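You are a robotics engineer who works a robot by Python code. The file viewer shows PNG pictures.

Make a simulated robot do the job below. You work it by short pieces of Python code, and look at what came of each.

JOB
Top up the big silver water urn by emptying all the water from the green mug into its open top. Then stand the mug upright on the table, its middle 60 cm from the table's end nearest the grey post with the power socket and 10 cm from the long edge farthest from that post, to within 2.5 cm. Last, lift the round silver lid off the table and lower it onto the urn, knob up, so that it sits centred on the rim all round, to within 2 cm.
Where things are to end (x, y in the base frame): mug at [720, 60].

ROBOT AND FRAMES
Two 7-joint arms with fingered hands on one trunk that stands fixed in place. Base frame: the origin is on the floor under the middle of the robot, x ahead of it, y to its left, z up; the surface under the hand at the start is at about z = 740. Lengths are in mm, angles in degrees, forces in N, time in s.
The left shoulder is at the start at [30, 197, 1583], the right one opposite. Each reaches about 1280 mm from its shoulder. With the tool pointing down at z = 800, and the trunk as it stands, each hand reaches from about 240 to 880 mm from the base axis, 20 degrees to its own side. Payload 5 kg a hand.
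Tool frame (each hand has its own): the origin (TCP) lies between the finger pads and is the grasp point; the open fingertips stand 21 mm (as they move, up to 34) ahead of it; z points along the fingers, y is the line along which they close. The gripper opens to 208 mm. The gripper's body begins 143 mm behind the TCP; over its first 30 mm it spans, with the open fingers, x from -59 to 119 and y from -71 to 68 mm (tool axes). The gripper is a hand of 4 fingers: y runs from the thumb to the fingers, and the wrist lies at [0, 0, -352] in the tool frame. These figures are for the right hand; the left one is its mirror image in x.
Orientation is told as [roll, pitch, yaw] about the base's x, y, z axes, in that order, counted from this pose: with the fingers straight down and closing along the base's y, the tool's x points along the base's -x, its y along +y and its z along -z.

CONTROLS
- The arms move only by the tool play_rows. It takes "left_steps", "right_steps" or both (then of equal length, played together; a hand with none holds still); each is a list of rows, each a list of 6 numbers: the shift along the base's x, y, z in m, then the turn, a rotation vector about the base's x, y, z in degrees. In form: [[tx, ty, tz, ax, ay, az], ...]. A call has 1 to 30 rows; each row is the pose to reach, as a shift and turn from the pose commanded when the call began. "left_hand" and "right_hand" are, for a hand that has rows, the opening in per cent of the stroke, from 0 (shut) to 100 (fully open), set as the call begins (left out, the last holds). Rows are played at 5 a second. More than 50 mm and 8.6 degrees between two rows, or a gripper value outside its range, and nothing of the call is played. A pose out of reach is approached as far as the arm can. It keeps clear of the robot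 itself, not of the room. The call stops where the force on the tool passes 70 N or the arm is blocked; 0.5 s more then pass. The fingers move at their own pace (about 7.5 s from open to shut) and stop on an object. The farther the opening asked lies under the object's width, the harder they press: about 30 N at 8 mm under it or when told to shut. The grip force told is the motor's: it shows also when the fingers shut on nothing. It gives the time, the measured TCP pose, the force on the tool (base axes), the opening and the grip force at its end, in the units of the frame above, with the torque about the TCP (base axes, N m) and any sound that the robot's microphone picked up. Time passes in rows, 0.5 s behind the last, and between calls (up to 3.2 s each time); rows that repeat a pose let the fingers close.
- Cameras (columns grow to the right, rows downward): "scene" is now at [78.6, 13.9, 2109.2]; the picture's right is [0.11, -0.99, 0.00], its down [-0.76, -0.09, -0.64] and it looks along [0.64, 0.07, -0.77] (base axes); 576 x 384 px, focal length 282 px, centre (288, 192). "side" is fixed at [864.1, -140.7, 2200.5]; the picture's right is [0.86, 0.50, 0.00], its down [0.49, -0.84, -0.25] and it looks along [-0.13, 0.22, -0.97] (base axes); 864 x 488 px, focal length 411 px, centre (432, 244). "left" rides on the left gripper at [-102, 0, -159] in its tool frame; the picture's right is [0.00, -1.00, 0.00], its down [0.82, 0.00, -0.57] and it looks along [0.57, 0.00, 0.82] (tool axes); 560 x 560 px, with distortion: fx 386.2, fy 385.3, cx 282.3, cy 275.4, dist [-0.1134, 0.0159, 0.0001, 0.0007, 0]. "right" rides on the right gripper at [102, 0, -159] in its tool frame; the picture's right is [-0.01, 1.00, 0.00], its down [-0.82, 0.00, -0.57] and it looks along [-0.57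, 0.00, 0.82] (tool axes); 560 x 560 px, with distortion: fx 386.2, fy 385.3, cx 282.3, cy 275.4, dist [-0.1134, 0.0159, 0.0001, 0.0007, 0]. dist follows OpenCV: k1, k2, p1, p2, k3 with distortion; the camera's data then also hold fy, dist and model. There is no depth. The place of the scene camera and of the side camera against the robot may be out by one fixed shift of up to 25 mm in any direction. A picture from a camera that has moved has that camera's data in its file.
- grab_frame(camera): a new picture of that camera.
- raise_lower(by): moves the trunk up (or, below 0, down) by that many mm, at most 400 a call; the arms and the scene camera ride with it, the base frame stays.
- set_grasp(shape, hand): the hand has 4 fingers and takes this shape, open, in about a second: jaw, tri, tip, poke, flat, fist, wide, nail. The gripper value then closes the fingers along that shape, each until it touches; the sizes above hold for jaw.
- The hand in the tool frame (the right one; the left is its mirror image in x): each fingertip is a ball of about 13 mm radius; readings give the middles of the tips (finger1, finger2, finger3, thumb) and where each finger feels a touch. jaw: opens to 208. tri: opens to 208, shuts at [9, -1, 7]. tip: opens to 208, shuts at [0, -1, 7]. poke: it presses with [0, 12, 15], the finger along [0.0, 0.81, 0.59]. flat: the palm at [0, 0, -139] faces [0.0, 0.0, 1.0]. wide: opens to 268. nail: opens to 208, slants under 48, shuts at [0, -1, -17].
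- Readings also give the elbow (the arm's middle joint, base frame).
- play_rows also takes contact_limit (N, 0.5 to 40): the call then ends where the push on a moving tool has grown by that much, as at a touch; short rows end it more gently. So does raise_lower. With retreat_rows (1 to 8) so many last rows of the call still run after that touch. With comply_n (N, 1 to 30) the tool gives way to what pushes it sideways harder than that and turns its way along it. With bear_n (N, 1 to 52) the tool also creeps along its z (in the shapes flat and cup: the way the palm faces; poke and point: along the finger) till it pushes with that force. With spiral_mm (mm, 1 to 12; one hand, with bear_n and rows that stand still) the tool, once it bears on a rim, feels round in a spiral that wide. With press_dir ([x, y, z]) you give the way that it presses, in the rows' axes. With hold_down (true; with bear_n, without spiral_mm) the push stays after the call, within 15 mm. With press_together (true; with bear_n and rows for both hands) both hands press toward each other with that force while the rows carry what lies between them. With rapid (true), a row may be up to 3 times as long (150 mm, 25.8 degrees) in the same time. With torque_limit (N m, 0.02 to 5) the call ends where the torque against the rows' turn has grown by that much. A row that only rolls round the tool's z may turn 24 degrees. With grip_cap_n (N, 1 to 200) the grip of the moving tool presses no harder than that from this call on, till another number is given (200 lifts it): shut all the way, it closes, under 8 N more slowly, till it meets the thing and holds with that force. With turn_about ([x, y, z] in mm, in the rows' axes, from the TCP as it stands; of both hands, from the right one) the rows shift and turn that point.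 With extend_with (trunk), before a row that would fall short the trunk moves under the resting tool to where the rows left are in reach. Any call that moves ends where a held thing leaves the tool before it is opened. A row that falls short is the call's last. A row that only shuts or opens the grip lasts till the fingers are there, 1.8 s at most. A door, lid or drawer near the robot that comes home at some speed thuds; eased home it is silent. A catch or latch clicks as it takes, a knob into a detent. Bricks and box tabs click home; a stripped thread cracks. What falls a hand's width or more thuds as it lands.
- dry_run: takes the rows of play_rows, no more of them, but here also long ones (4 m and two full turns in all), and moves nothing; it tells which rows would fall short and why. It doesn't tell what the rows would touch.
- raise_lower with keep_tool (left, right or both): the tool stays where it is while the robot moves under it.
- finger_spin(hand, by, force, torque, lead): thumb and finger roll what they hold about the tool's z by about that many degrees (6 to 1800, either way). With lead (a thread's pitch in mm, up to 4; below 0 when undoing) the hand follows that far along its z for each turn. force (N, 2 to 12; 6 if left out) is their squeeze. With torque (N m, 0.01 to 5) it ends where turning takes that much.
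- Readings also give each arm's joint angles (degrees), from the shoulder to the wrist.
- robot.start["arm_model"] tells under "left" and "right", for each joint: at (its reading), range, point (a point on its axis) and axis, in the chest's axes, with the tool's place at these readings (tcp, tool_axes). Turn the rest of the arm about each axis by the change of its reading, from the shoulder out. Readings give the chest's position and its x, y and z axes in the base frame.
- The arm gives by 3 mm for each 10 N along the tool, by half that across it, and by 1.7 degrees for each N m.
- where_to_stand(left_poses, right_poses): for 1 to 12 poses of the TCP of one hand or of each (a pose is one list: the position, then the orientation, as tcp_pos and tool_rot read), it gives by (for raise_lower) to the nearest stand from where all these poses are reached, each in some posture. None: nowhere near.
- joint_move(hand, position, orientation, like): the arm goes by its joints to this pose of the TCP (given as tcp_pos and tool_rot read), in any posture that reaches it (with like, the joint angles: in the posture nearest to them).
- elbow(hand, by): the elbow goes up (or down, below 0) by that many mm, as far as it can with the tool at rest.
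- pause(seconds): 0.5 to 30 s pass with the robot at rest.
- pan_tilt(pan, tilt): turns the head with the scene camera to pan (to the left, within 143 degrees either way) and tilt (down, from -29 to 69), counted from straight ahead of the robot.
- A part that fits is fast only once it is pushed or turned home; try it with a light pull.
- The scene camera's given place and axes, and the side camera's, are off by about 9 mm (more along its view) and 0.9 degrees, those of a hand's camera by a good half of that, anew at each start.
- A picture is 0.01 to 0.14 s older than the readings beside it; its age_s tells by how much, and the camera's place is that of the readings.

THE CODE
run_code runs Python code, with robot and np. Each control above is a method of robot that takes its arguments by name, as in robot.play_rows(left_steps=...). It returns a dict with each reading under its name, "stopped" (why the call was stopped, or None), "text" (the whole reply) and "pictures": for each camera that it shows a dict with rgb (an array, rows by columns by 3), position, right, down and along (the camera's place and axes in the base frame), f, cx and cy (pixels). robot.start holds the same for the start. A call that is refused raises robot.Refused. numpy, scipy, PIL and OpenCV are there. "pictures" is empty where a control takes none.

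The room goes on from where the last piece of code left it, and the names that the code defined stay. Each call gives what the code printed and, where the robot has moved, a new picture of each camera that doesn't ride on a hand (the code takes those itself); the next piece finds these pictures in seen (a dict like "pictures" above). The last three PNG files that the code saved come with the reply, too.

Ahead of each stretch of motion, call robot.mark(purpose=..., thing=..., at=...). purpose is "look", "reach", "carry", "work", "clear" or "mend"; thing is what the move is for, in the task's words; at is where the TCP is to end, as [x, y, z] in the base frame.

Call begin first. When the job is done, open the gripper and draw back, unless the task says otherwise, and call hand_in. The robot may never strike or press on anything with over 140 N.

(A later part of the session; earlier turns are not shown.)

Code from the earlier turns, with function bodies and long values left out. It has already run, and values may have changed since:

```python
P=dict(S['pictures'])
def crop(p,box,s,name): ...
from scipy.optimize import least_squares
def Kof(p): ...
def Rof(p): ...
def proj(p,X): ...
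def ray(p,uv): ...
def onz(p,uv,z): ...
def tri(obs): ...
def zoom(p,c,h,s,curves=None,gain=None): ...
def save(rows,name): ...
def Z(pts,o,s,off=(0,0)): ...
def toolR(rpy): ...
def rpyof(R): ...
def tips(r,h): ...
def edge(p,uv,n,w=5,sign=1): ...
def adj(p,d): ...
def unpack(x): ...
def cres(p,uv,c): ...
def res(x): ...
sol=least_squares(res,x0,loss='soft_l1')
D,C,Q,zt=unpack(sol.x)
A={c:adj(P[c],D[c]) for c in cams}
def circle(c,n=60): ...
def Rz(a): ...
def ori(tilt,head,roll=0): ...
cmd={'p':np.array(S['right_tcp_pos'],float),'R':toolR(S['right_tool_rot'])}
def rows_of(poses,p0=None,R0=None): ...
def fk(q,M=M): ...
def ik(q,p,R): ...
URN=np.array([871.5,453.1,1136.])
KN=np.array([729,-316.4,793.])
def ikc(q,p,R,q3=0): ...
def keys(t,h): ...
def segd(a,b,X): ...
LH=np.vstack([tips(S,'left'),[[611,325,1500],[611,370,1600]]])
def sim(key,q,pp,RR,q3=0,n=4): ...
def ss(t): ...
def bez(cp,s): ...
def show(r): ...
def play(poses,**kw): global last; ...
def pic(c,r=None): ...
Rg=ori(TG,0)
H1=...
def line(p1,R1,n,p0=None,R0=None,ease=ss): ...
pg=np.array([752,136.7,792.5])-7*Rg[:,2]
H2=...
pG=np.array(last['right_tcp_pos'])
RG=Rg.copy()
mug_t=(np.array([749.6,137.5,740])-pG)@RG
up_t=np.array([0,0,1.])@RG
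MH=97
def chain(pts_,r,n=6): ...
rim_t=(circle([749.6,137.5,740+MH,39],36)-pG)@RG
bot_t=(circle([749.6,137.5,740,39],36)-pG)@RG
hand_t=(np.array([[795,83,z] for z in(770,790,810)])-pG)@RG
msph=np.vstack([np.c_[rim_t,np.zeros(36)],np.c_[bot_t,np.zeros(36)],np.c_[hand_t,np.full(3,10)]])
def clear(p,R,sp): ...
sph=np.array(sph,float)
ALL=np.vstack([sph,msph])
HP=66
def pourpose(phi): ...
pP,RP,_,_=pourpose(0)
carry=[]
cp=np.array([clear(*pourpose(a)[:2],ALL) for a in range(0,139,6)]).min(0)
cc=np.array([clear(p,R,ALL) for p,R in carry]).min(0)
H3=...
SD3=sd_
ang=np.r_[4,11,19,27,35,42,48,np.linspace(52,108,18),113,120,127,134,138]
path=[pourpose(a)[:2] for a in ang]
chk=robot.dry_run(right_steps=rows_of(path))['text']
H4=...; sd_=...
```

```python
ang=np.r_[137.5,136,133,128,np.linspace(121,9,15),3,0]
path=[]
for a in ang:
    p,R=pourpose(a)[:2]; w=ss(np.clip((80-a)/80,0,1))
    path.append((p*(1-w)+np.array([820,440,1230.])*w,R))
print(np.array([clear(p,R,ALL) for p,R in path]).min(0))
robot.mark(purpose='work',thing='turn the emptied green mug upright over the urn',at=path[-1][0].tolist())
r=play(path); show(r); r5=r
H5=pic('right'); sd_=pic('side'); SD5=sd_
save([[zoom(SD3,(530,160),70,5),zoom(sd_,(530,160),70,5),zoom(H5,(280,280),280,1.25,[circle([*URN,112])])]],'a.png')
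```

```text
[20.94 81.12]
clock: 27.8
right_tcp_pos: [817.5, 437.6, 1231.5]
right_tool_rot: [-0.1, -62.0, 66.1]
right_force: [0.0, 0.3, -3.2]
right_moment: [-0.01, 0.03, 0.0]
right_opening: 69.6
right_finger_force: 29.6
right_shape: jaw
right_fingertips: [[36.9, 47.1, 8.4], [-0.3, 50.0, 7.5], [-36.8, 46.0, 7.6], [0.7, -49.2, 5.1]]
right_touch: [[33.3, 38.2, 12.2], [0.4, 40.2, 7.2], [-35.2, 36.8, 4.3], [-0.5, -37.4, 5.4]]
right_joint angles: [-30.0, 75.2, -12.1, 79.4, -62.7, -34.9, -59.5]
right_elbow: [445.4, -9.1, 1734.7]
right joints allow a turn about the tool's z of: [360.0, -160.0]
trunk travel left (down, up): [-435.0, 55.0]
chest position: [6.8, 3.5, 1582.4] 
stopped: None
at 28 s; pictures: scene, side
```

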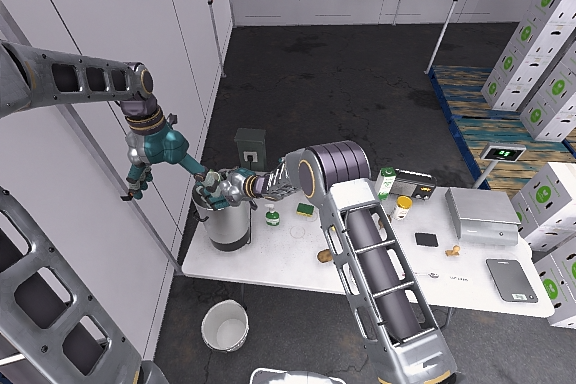

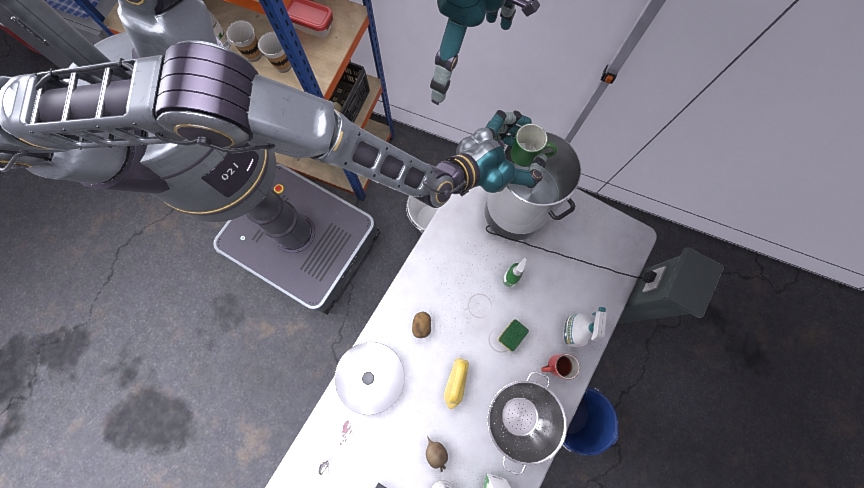

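```python
HD=8; Rd=ori(62,HD); pd=np.array([720,60,740.])-Rd@mug_t; print(pd)
p0=cmd['p'].copy(); back=[]
for t in np.linspace(0,1,24)[1:]:
    s=ss(t); back.append((bez([p0,(780,240,1265),(716,60,1200),pd+[0,0,200],pd+[0,0,9]],s),ori(62,HP+(HD-HP)*ss(np.clip(s/.95,0,1)))))
cc=np.array([clear(p,R,ALL) for p,R in back]).min(0); print(cc)
chk=robot.dry_run(right_steps=rows_of(back+[(pd-[0,0,6],Rd)]))['text']; print(chk)
if chk.startswith('every') and cc[0]>25:
    robot.mark(purpose='carry',thing='green mug',at=pd.tolist())
    r=play(back); show(r)
    if r['stopped'] is None:
        r=play(line(pd-[0,0,7],Rd,7,ease=lambda t:t),contact_limit=3.0); show(r)
    H6=pic('right'); sd_=pic('side'); SD6=sd_
    cs=[circle([720,60,837,37])]
    save([[zoom(SD5,(530,160),70,4),zoom(sd_,(425,275),35,8,cs),zoom(H6,(280,280),280,1)]],'d.png')
```

```text
[716.46  58.59 797.6 ]
[40.06 99.29]
every row is in reach
right fingertips at the last pose, as now bent (base frame): [[699.0, 103.0, 757.0], [716.0, 108.0, 790.0], [733.0, 106.0, 822.0], [727.0, 10.0, 791.0]]
clock: 33.5
right_tcp_pos: [714.6, 57.5, 807.6]
right_tool_rot: [0.2, -62.3, 7.8]
right_force: [-0.1, -0.3, -3.4]
right_moment: [0.02, 0.02, 0.01]
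right_opening: 69.6
right_finger_force: 29.7
right_shape: jaw
right_fingertips: [[36.9, 47.1, 8.4], [-0.3, 50.0, 7.5], [-36.8, 46.0, 7.6], [0.7, -49.2, 5.1]]
right_touch: [[34.2, 37.3, 11.5], [0.4, 38.8, 8.2], [-35.0, 36.0, 4.1], [0.4, -37.0, 5.5]]
right_joint angles: [-15.1, 111.6, -13.2, 83.9, 14.0, -72.9, -94.6]
right_elbow: [449.9, -29.0, 1415.8]
right joints allow a turn about the tool's z of: [320.0, -90.0]
trunk travel left (down, up): [-435.0, 55.0]
chest position: [5.2, 2.5, 1581.6] 
stopped: None
clock: 35.3
right_tcp_pos: [716.0, 57.7, 798.9]
right_tool_rot: [0.4, -62.0, 7.7]
right_force: [0.5, -0.4, -0.7]
right_moment: [0.02, 0.1, -0.03]
right_opening: 69.6
right_finger_force: 29.5
right_shape: jaw
right_fingertips: [[36.9, 47.1, 8.4], [-0.3, 50.0, 7.5], [-36.8, 46.0, 7.6], [0.7, -49.2, 5.1]]
right_touch: [[34.2, 38.4, 11.5], [-0.2, 39.6, 6.9], [-35.0, 36.6, 3.6], [0.2, -36.8, 5.1]]
right_joint angles: [-14.8, 112.7, -13.4, 82.2, 13.9, -72.1, -94.5]
right_elbow: [443.6, -27.2, 1407.2]
right joints allow a turn about the tool's z of: [320.0, -90.0]
trunk travel left (down, up): [-435.0, 55.0]
chest position: [5.0, 2.5, 1581.6]
stopped in row 7 (right hand): the force on the tool changed by as much as was asked; the commanded pose now lies on the row's line, as far along as the tool got 
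stopped: stopped in row 7 (right hand): the force on the tool changed by as much as was asked; the commanded pose now lies on the row's line, as far along as the tool got
at 35 s; pictures: scene, side, d.png
```

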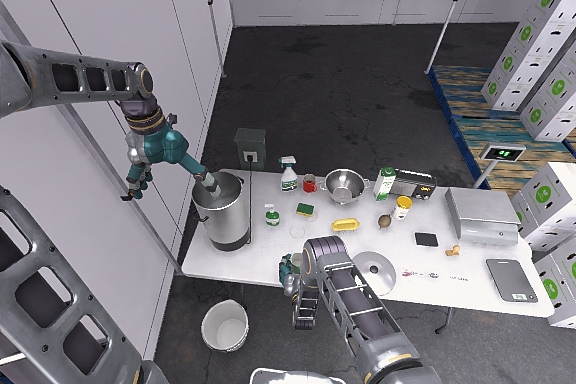

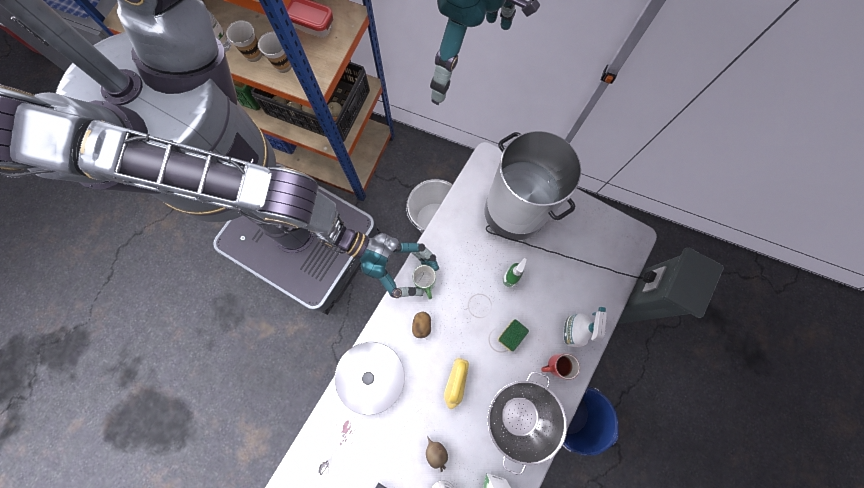

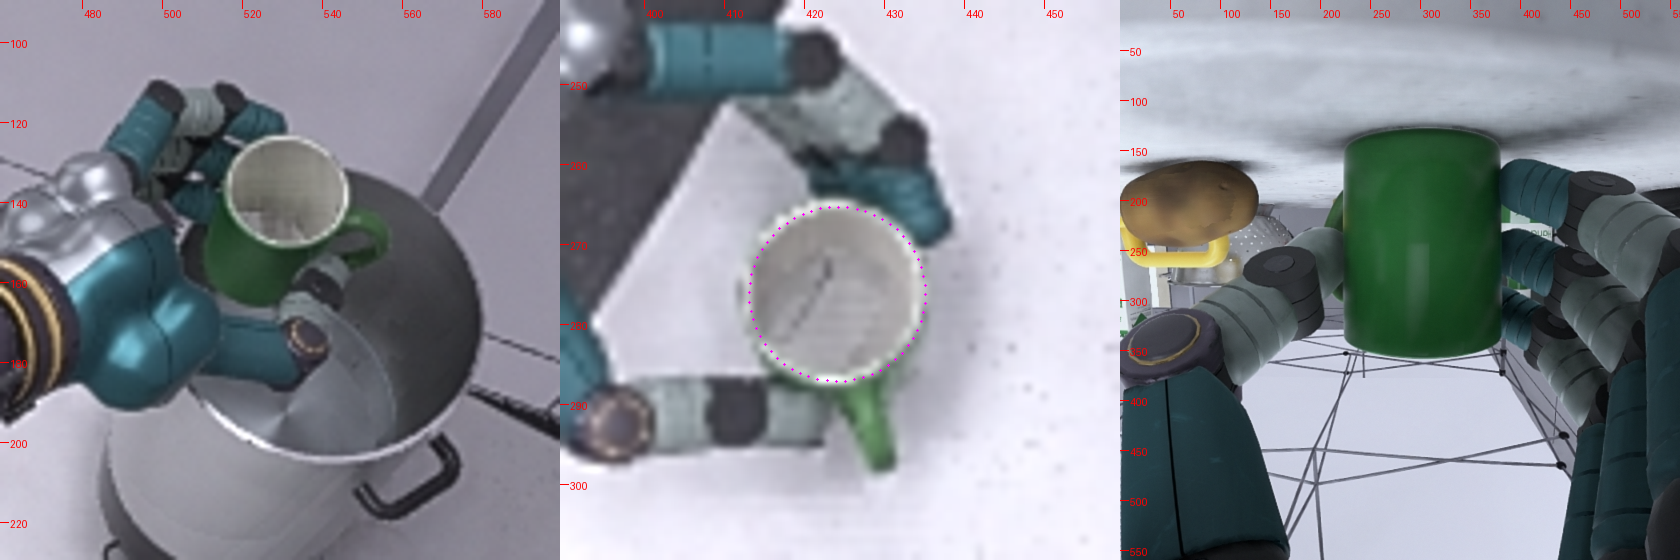

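```python
cmd['p']=np.r_[pd[:2],797.8]; cmd['R']=Rd.copy()
pb=cmd['p']-90*Rd[:,2]+[0,0,25]
robot.mark(purpose='clear',thing='green mug',at=pb.tolist())
r=play([(cmd['p'].copy(),Rd)]+line(pb,Rd,6),right_hand=52); show(r)
robot.mark(purpose='reach',thing='round silver lid',at=[724,-316,800])
r=robot.set_grasp(shape='tip',hand='right'); last=r; show(r)
H7=pic('right'); sd_=pic('side')
cs=[circle([720,60,837,37])]
save([[zoom(sd_,(410,270),70,6,cs),zoom(H7,(280,280),280,1.5,cs)]],'e.png')
```

```text
clock: 38.1
right_tcp_pos: [635.0, 47.1, 866.1]
right_tool_rot: [0.4, -62.0, 7.8]
right_force: [-0.8, 1.0, -0.2]
right_moment: [0.01, -0.01, 0.0]
right_opening: 107.0
right_finger_force: 0.0
right_shape: jaw
right_fingertips: [[37.3, 67.1, 7.6], [-0.4, 67.2, 8.3], [-36.8, 65.5, 8.5], [0.6, -68.5, 4.9]]
right_joint angles: [-17.9, 106.9, -11.0, 100.9, 15.3, -84.4, -92.6]
right_elbow: [455.1, -12.7, 1459.3]
right joints allow a turn about the tool's z of: [330.0, -110.0]
trunk travel left (down, up): [-435.0, 55.0]
chest position: [4.7, 2.5, 1581.8] 
stopped: None
clock: 39.0
right_tcp_pos: [635.0, 47.1, 865.9]
right_tool_rot: [0.3, -62.3, 7.8]
right_force: [1.2, 1.6, 0.2]
right_moment: [-0.02, 0.0, 0.02]
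right_opening: 202.1
right_finger_force: 0.0
right_shape: tip
right_fingertips: [[37.3, 160.9, -16.7], [0.0, 116.2, 9.0], [-37.3, 156.4, -11.9], [0.3, -115.0, 6.9]]
right_joint angles: [-17.9, 107.1, -11.1, 100.7, 15.2, -84.6, -92.5]
right_elbow: [453.1, -13.6, 1456.5]
trunk travel left (down, up): [-435.0, 55.0]
chest position: [5.5, 3.8, 1581.2] 
stopped: None
at 39 s; pictures: scene, side, e.png
```

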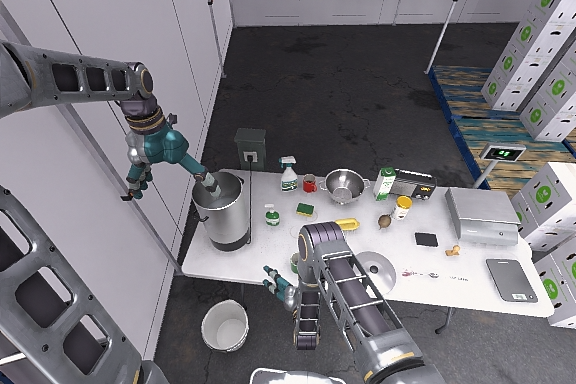

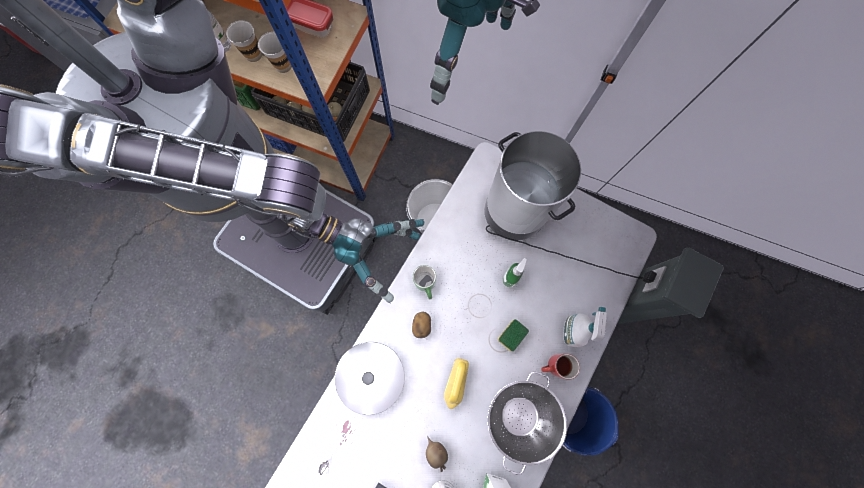

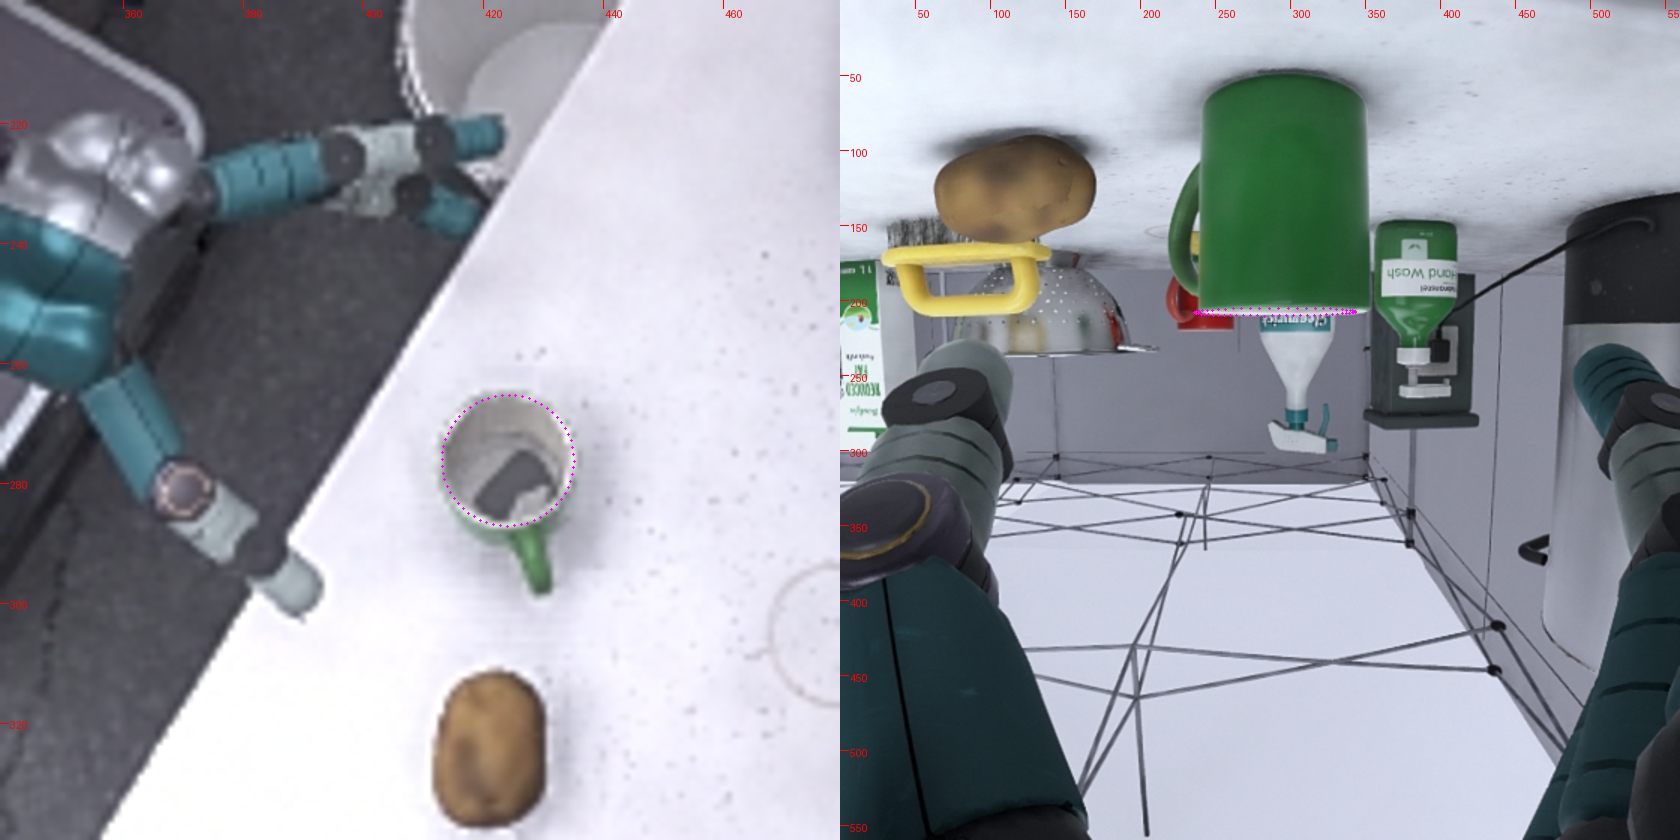

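```python
fr=[pic('side') for _ in range(4)]
av=dict(fr[0]); av['rgb']=np.mean([f['rgb'] for f in fr],0).astype(np.uint8)
cs=[circle([720,60,746,33],30)]
save([[zoom(A['side'],(443,262),16,16),zoom(SD6,(424,277),16,16),zoom(sd_,(424,277),16,16)],[zoom(fr[0],(424,277),16,16),zoom(av,(424,277),16,16),zoom(av,(424,277),16,16,cs)]],'f.png')
```

```text
at 39 s; pictures: f.png
```

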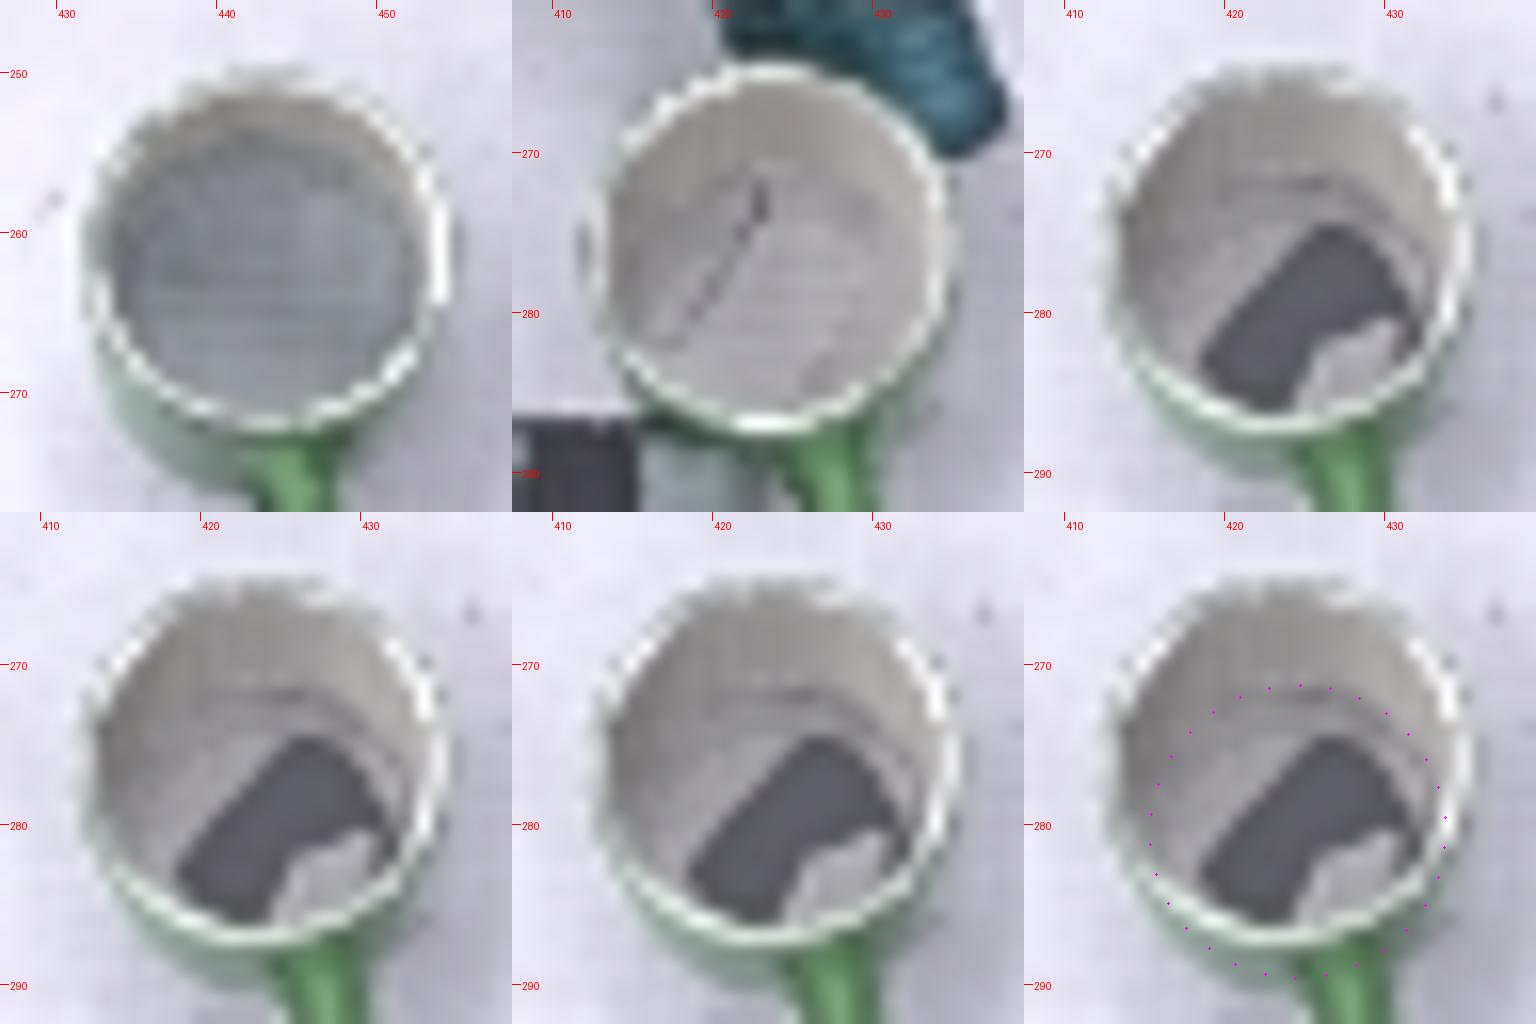

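```python
Rk=ori(40,0); pk=KN-7*Rk[:,2]; pk0=pk-62*Rk[:,2]+[0,0,5]
p0=cmd['p'].copy(); path=[]
for t in np.linspace(0,1,19)[1:]:
    s=ss(t); path.append((bez([p0,(625,-30,915),(640,-316,915),pk0],s),ori(62-22*s,HD*(1-s))))
chk=robot.dry_run(right_steps=rows_of(path+[(pk,Rk)]))['text']; print(chk)
if chk.startswith('every'):
    robot.mark(purpose='reach',thing='round silver lid',at=pk.tolist())
    r=play(path,right_hand=34); show(r); r8=r
    g=robot.grab_frame(camera='right'); H8=pic('right',g); sd_=pic('side'); print(g['text'])
    cs=[circle([*KN,19.5],30),circle(C['lid'])]
    save([[zoom(H8,(280,280),280,2,cs)]],'g.png'); save([[zoom(H8,(295,170),70,6,cs),zoom(sd_,(385,335),84,5)]],'h.png')
```

```text
every row is in reach
right fingertips at the last pose, as now bent (base frame): [[684.0, -157.0, 788.0], [729.0, -201.0, 792.0], [743.0, -162.0, 833.0], [728.0, -432.0, 793.0]]
clock: 43.2
right_tcp_pos: [682.7, -316.9, 852.3]
right_tool_rot: [0.3, -40.1, 0.0]
right_force: [0.2, -0.2, 0.4]
right_moment: [-0.03, 0.07, -0.04]
right_opening: 71.3
right_finger_force: 0.0
right_shape: tip
right_fingertips: [[37.6, 161.6, -16.1], [-0.1, 47.3, 8.6], [-36.7, 157.6, -13.5], [0.2, -51.0, 6.1]]
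right_joint angles: [0.6, 88.2, -33.8, 104.0, -14.4, -54.7, -73.7]
right_elbow: [507.6, -214.8, 1552.9]
right joints allow a turn about the tool's z of: [360.0, -140.0]
trunk travel left (down, up): [-435.0, 55.0]
chest position: [5.7, 1.0, 1580.4] 
stopped: None
taken
at 43 s; pictures: scene, side, g.png, h.png
```

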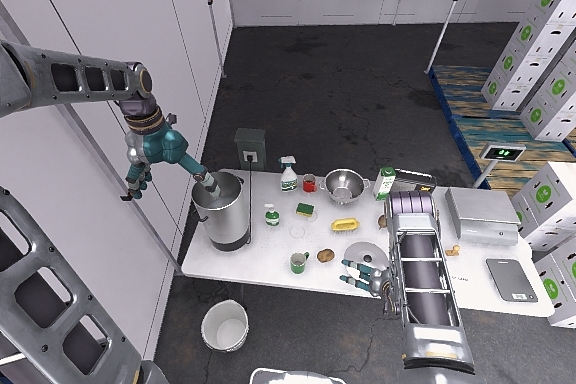

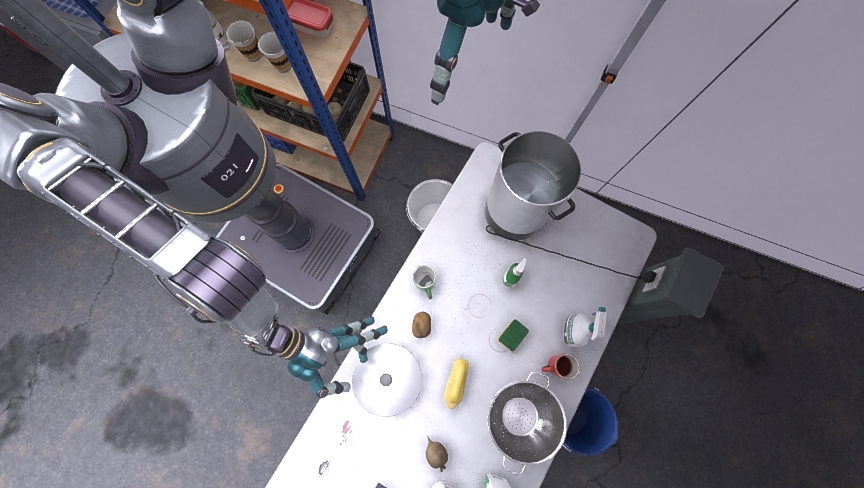

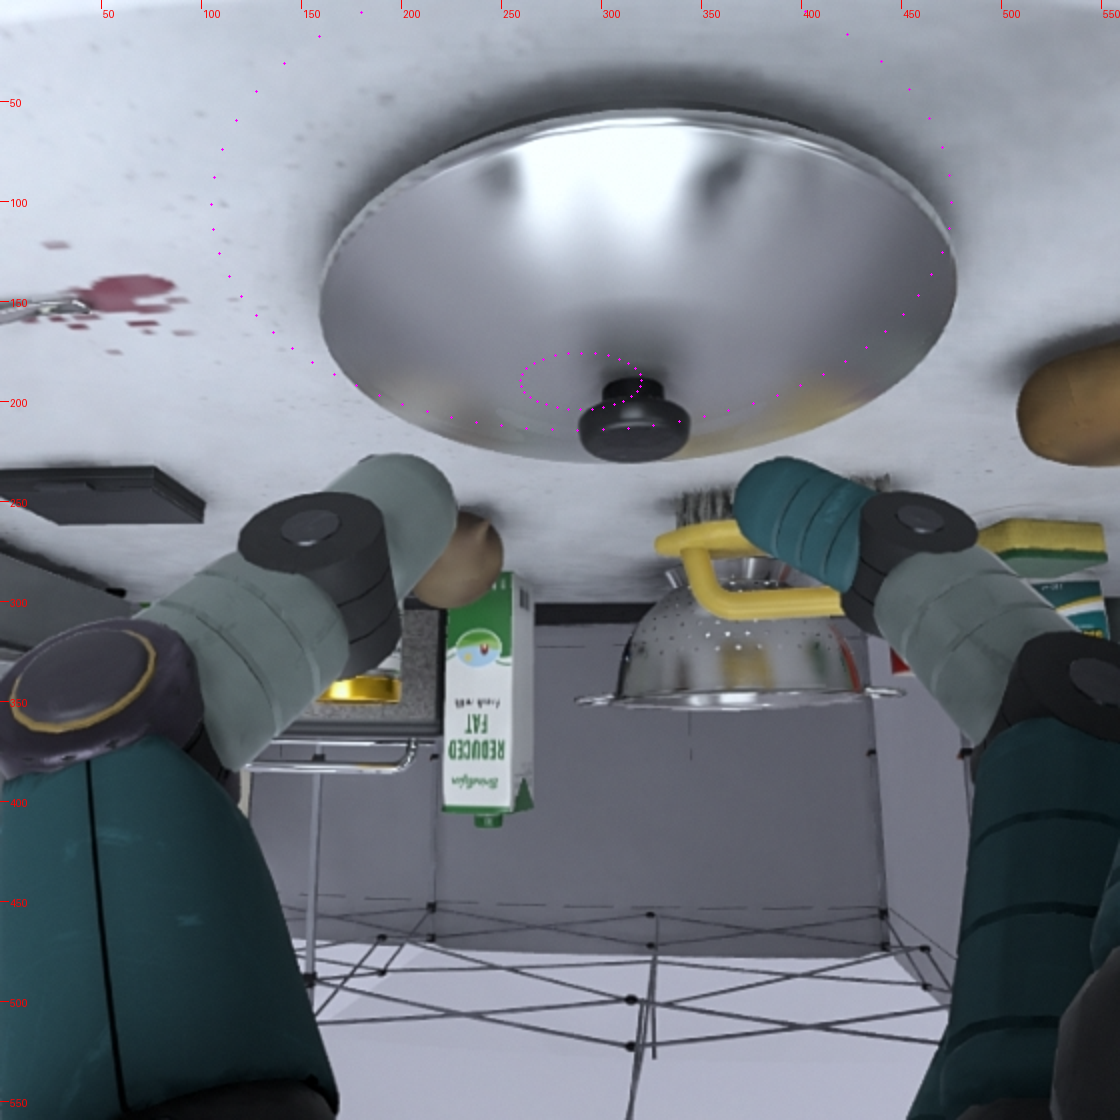

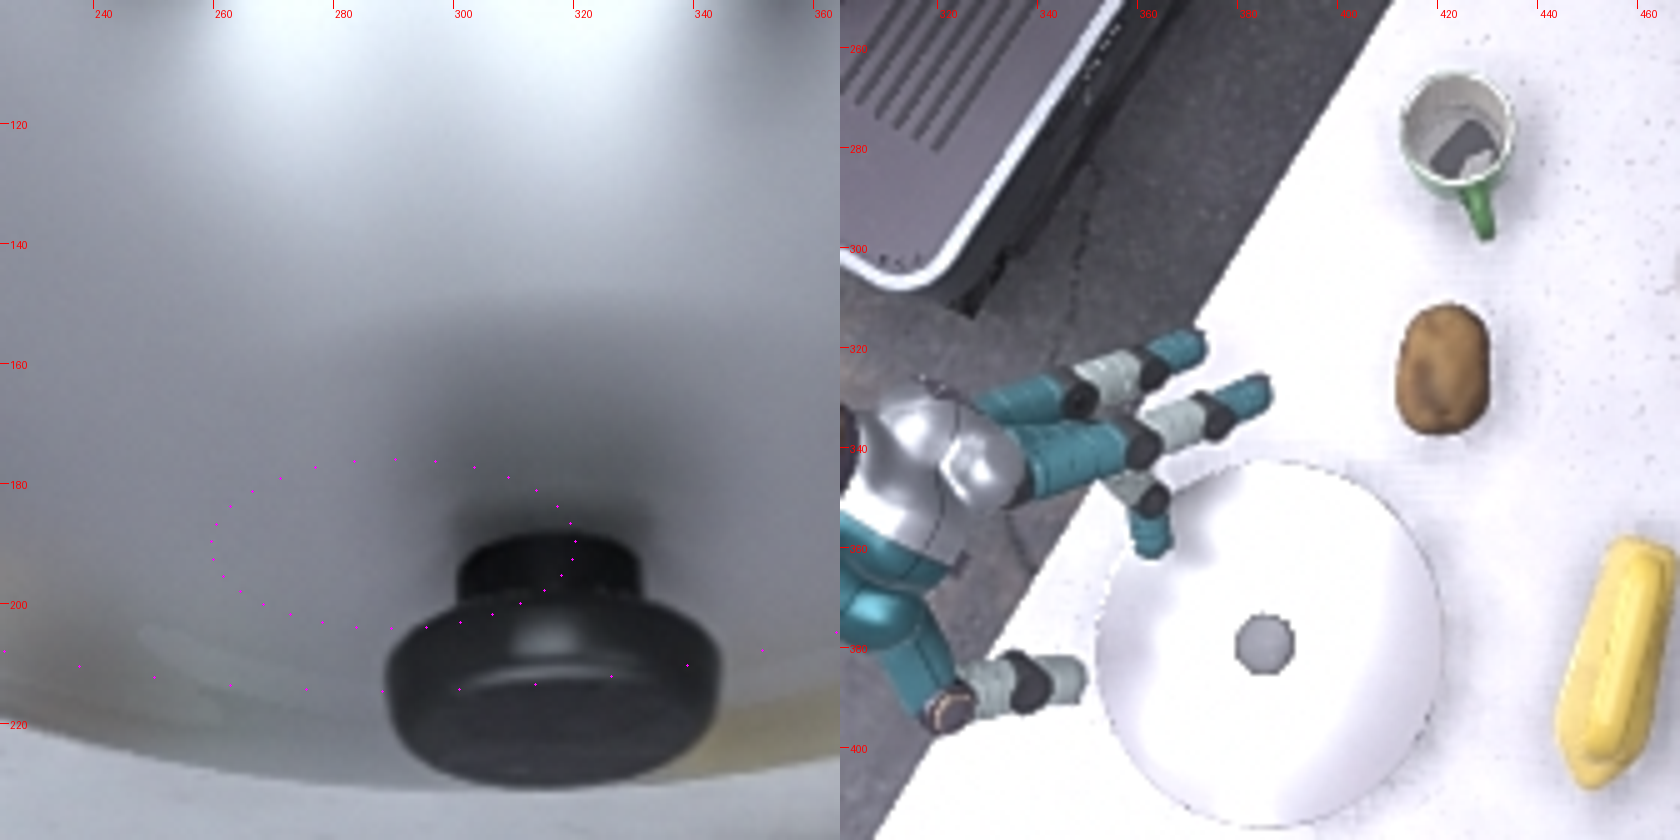

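```python
SD8=pic('side'); H8b=pic('right'); SC8=pic('scene')
print('still?',np.abs(H8b['rgb'][170:240,280:350].astype(float)-H8['rgb'][170:240,280:350]).mean())
g2=lambda pts_: np.array(pts_)/2-.5
lidH=g2([(320,305),(957,280),(355,385),(915,370),(440,435),(830,425)])
lidS=Z([(1268,461),(1444,640),(1268,829),(1095,645),(1395,520),(1390,775),(1145,770)],(301,251),5,(840,0))
knH=Z([(553,675)],(225,100),6)[0]; knS=Z([(1265,645)],(301,251),5,(840,0))[0]
urn4=np.array([(255,317),(517,600),(300,835),(440,780),(140,350),(75,440)])/1.5-.5
urn3=(np.array([(1240,45),(960,165),(1150,141),(1215,102),(760,140)])-[700,0])/1.25-.5
T8=tips(r8,'right'); R8=toolR(r8['right_tool_rot'])
def res2(x):
    r=list(res(x[:-7])); Dd,Cc,Qq,zt=unpack(x[:-7]); L=x[-7:-3]; K=x[-3:]
    h=lambda H: adj(H['raw'],Dd['right']); s=adj(P['side'],Dd['side'])
    r+=list(cres(h(H8),lidH,L)/1.5)+list(cres(s,lidS+.5,L)/.5)+list((L[2:]-Cc['lid'][2:])/.5)
    r+=list((proj(h(H8),K)[0]-knH)/1)+list((proj(s,K)[0]-knS-.5)/.3)+list((K[:2]-L[:2])/.5)+[(K[2]-Qq['knob'][2])/1]
    r+=list((proj(h(H8),Qq['st'])[0]-(87,142))/2)
    r+=list(cres(h(H4),urn4,Cc['urn'])/3)+list(cres(h(H3),urn3,Cc['urn'])/3)
    e=proj(h(H8),[T8[1]-13*R8[:,1],T8[3]+14.8*R8[:,1],T8[1]-13*h(H8)['down']])
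    r+=[(e[0,0]-366.5)/1,(e[1,0]-228)/1,(e[2,1]-228)/1.5]
    m=proj(h(H1),Cc['mug'][:3])[0]; r+=[(m[0]-295.5)/1,(m[1]-222.5)/1.5]
    m=proj(h(H2),Cc['mug'][:3]-[0,0,45])[0]; r+=[(m[0]-301.7)/1.5]
    return np.array(r)
sol2=least_squares(res2,np.r_[sol.x,785,-297,757,116,785,-297,793],loss='soft_l1')
D2,C2,Q2,zt2=unpack(sol2.x[:-7]); print(sol2.cost,D2,C2,zt2,sol2.x[-7:],sep='\n'); print(sol2.fun[189:].round(1))
D=D2; LID=sol2.x[-7:-3]; KN=sol2.x[-3:]
H8b=pic('right'); SD8=pic('side')
cs=[circle([*KN,19.5],40),circle(LID),circle([*KN[:2],KN[2]+7,16],30),circle([*KN[:2],KN[2]-14,11],30),circle(C2['urn'])]
save([[zoom(H8b,(316,205),40,10,cs),zoom(H8b,(316,160),200,2,cs)],[zoom(SD8,(386,380),50,8,cs[:2]),zoom(SD8,(535,175),50,8,cs)]],'i.png')
```

```text
still? 25.735238095238095
63.93370566290149
{'scene': array([-14.45,  -8.27,  -4.09,  -0.08,   0.45,   0.26]), 'side': array([  3.16, -16.14, -10.1 ,   0.44,   0.12,   0.31]), 'left': array([-1.1 , -1.02,  2.04,  0.23,  0.04,  0.07]), 'right': array([-6.68, -2.61, -3.21,  0.44,  0.53,  0.14])}
{'mug': array([750.81, 136.65, 834.79,  37.36]), 'mugb': array([750.88, 136.66, 743.12,  37.15]), 'lid': array([ 729.76, -321.06,  754.65,  117.41]), 'urn': array([ 874.01,  457.9 , 1130.19,  113.27]), 'urnb': array([873.94, 457.88, 741.45, 112.43]), 'urnm': array([874.  , 457.85, 843.75, 119.62])}
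740.0991166209042
[ 781.2  -297.72  754.71  118.15  781.3  -297.77  783.06]
[ 5.2  3.2  2.2  0.1  0.  -0.2  0.7  0.5 -0.3 -0.8 -0.9  0.2 -2.8  0.1  1.5  1.5  0.  -1.   0.6  0.2 -0.1 -0.2 -0.8 -1.1  0.5 -0.  -0.4 -1.2  2.3  0.9 -0.2
 -0.  -0.1 -1.4  0.8 -0.9 -0.3 -1.8 -0.3  0.  -2.2]
at 43 s; pictures: i.png
```

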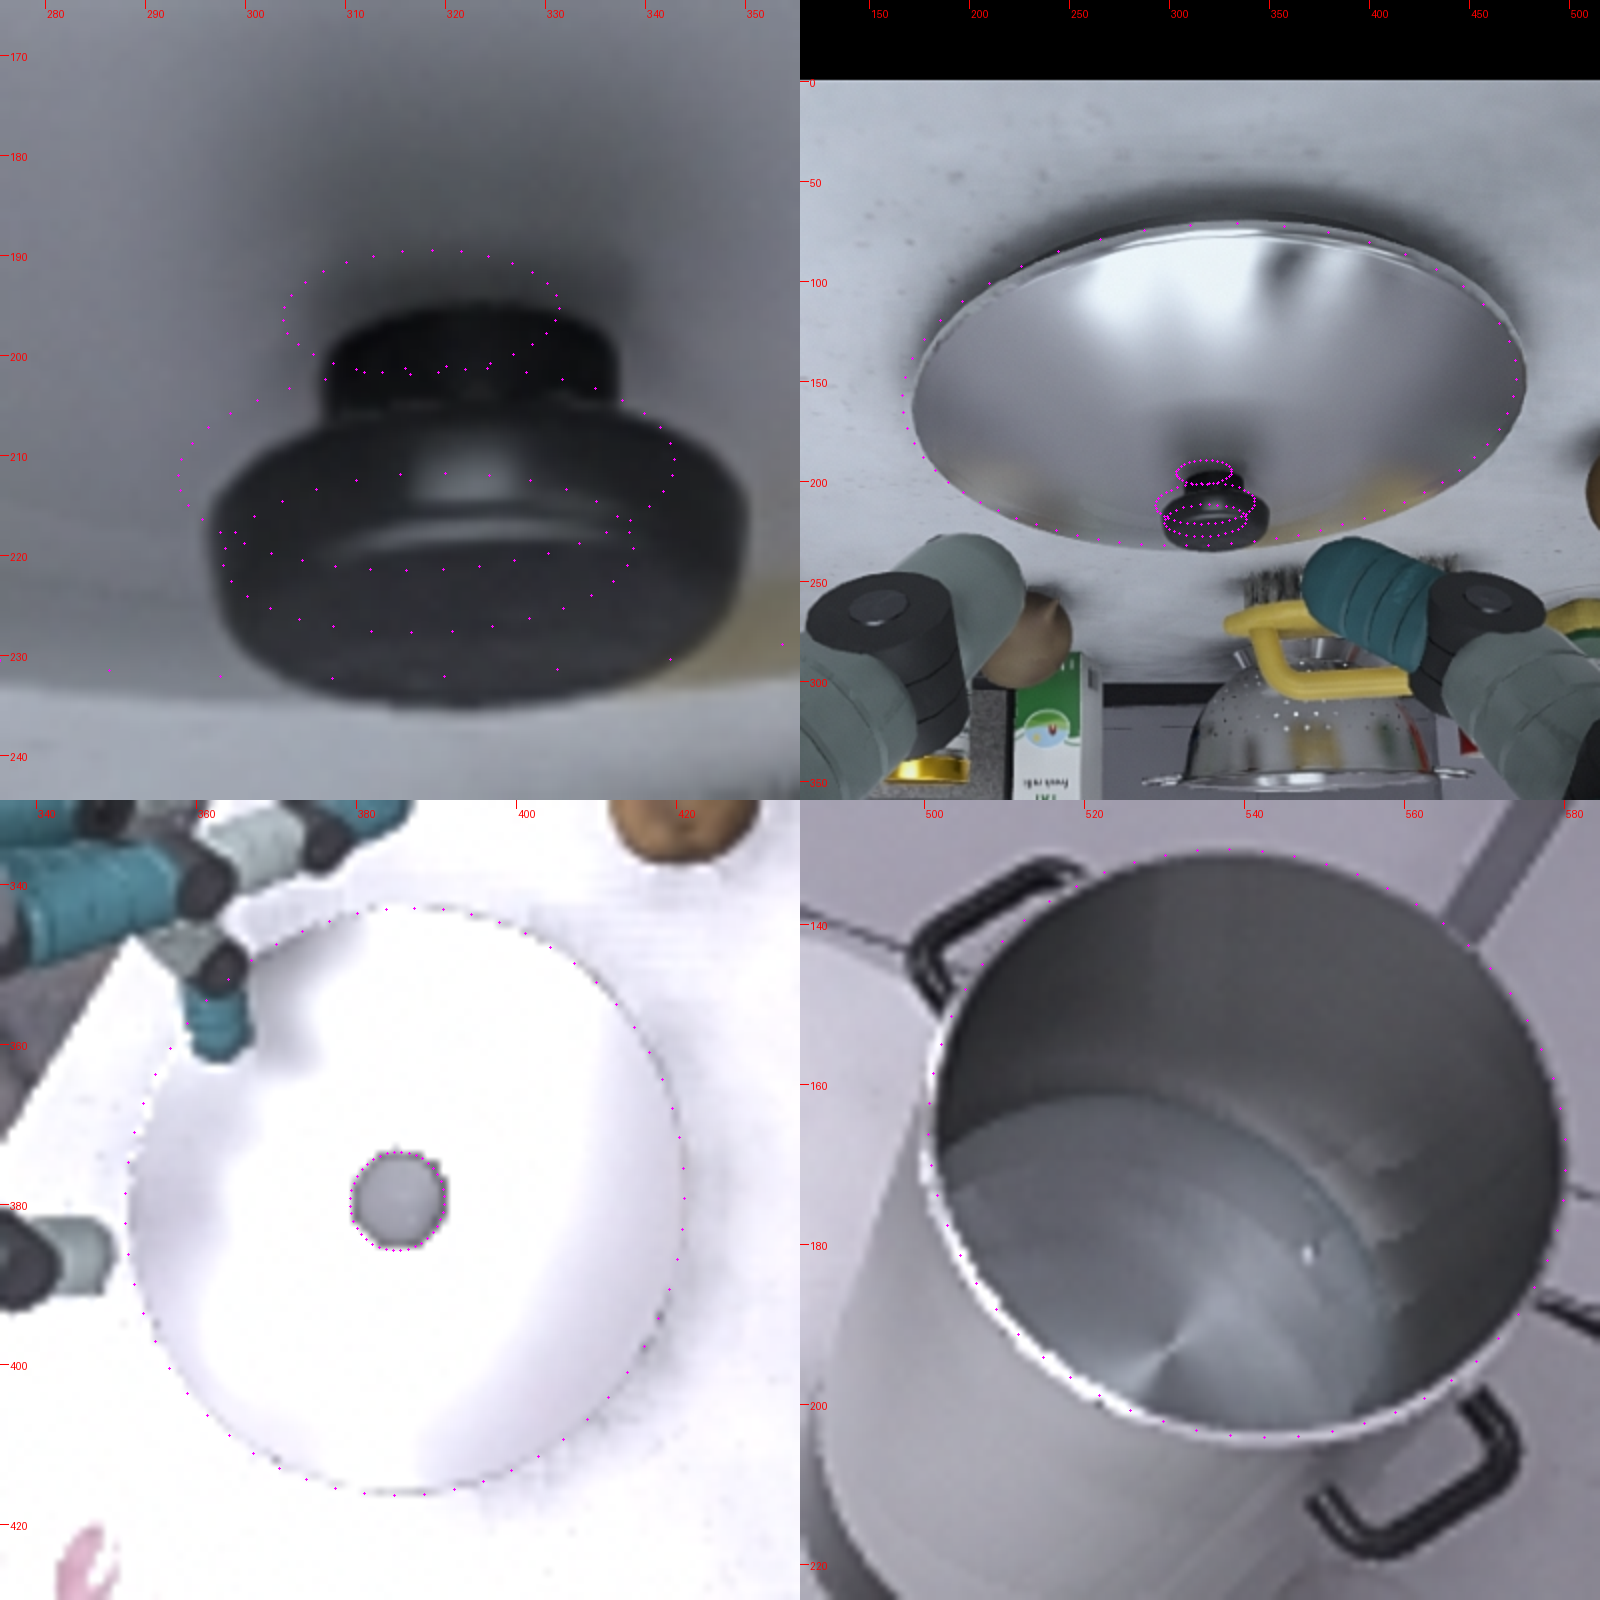

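```python
H8c=pic('right'); SD8c=pic('side')
print('still?',np.abs(H8b['rgb'][170:240,280:350].astype(float)-H8c['rgb'][170:240,280:350]).mean(), H8['raw']['position'],H8c['raw']['position'],H8['raw']['along'],H8c['raw']['along'])
H8old=H8; H8=H8c
lidH=Z([(912,410),(1527,380),(945,467),(1490,450),(1030,516),(1400,510)],(116,-40),2,(800,0))
knH=Z([(477,522)],(276,165),10)[0]; knS=Z([(400,1200)],(336,330),8,(0,800))[0]
sol2=least_squares(res2,sol2.x,loss='soft_l1')
D2,C2,Q2,zt2=unpack(sol2.x[:-7]); print(sol2.cost,D2,C2,zt2,sol2.x[-7:],sep='\n'); print(sol2.fun[189:].round(1))
D=D2; LID=sol2.x[-7:-3]; KN=sol2.x[-3:]
H8b=pic('right'); SD8=pic('side')
cs=[circle([*KN,20.5],40),circle(LID),circle([*KN[:2],KN[2]+8,18],30),circle([*KN[:2],KN[2]-14,11.5],30),circle(C2['urn']),T8,Q2['st'][None]]
save([[zoom(H8b,(320,210),40,10,cs),zoom(H8b,(280,200),200,2,cs)],[zoom(SD8,(375,365),50,8,cs[:2]+[T8]),zoom(pic('scene'),(360,270),40,10,cs[:2]+[T8])]],'j.png')
```

```text
still? 4.532312925170068 [ 504.2 -317.2  910.1] [ 504.3 -317.2  910.3] [ 0.97  0.   -0.26] [ 0.97  0.   -0.26]
52.49855175861031
{'scene': array([-14.02,  -8.73,  -1.01,  -0.06,   0.51,   0.23]), 'side': array([  4.26, -17.89,  -5.29,   0.46,   0.13,   0.32]), 'left': array([-1.25, -1.09,  2.21,  0.23,  0.04,  0.08]), 'right': array([-7.22, -1.98, -2.12,  0.38,  0.4 ,  0.11])}
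{'mug': array([750.73, 137.41, 835.67,  37.28]), 'mugb': array([750.77, 137.44, 744.14,  37.  ]), 'lid': array([ 729.95, -318.85,  754.79,  117.01]), 'urn': array([ 873.55,  457.73, 1131.06,  112.64]), 'urnb': array([873.47, 457.72, 742.51, 111.5 ]), 'urnm': array([873.53, 457.69, 845.02, 118.88])}
741.0207458709109
[ 781.74 -293.26  754.78  117.26  781.82 -293.36  787.44]
[ 1.3  0.6 -0.5  0.  -1.6  1.4  0.4  0.1  0.7  0.3 -1.6  0.5 -1.5 -0.   0.5  0.4  0.1 -0.3 -0.1  0.1 -0.2 -0.1  0.1 -1.1  0.3  0.  -0.6 -1.3  2.   0.6 -0.4
 -0.  -0.1 -1.4  0.9 -0.5 -0.7 -2.6  0.5  0.4 -1. ]
at 43 s; pictures: j.png
```

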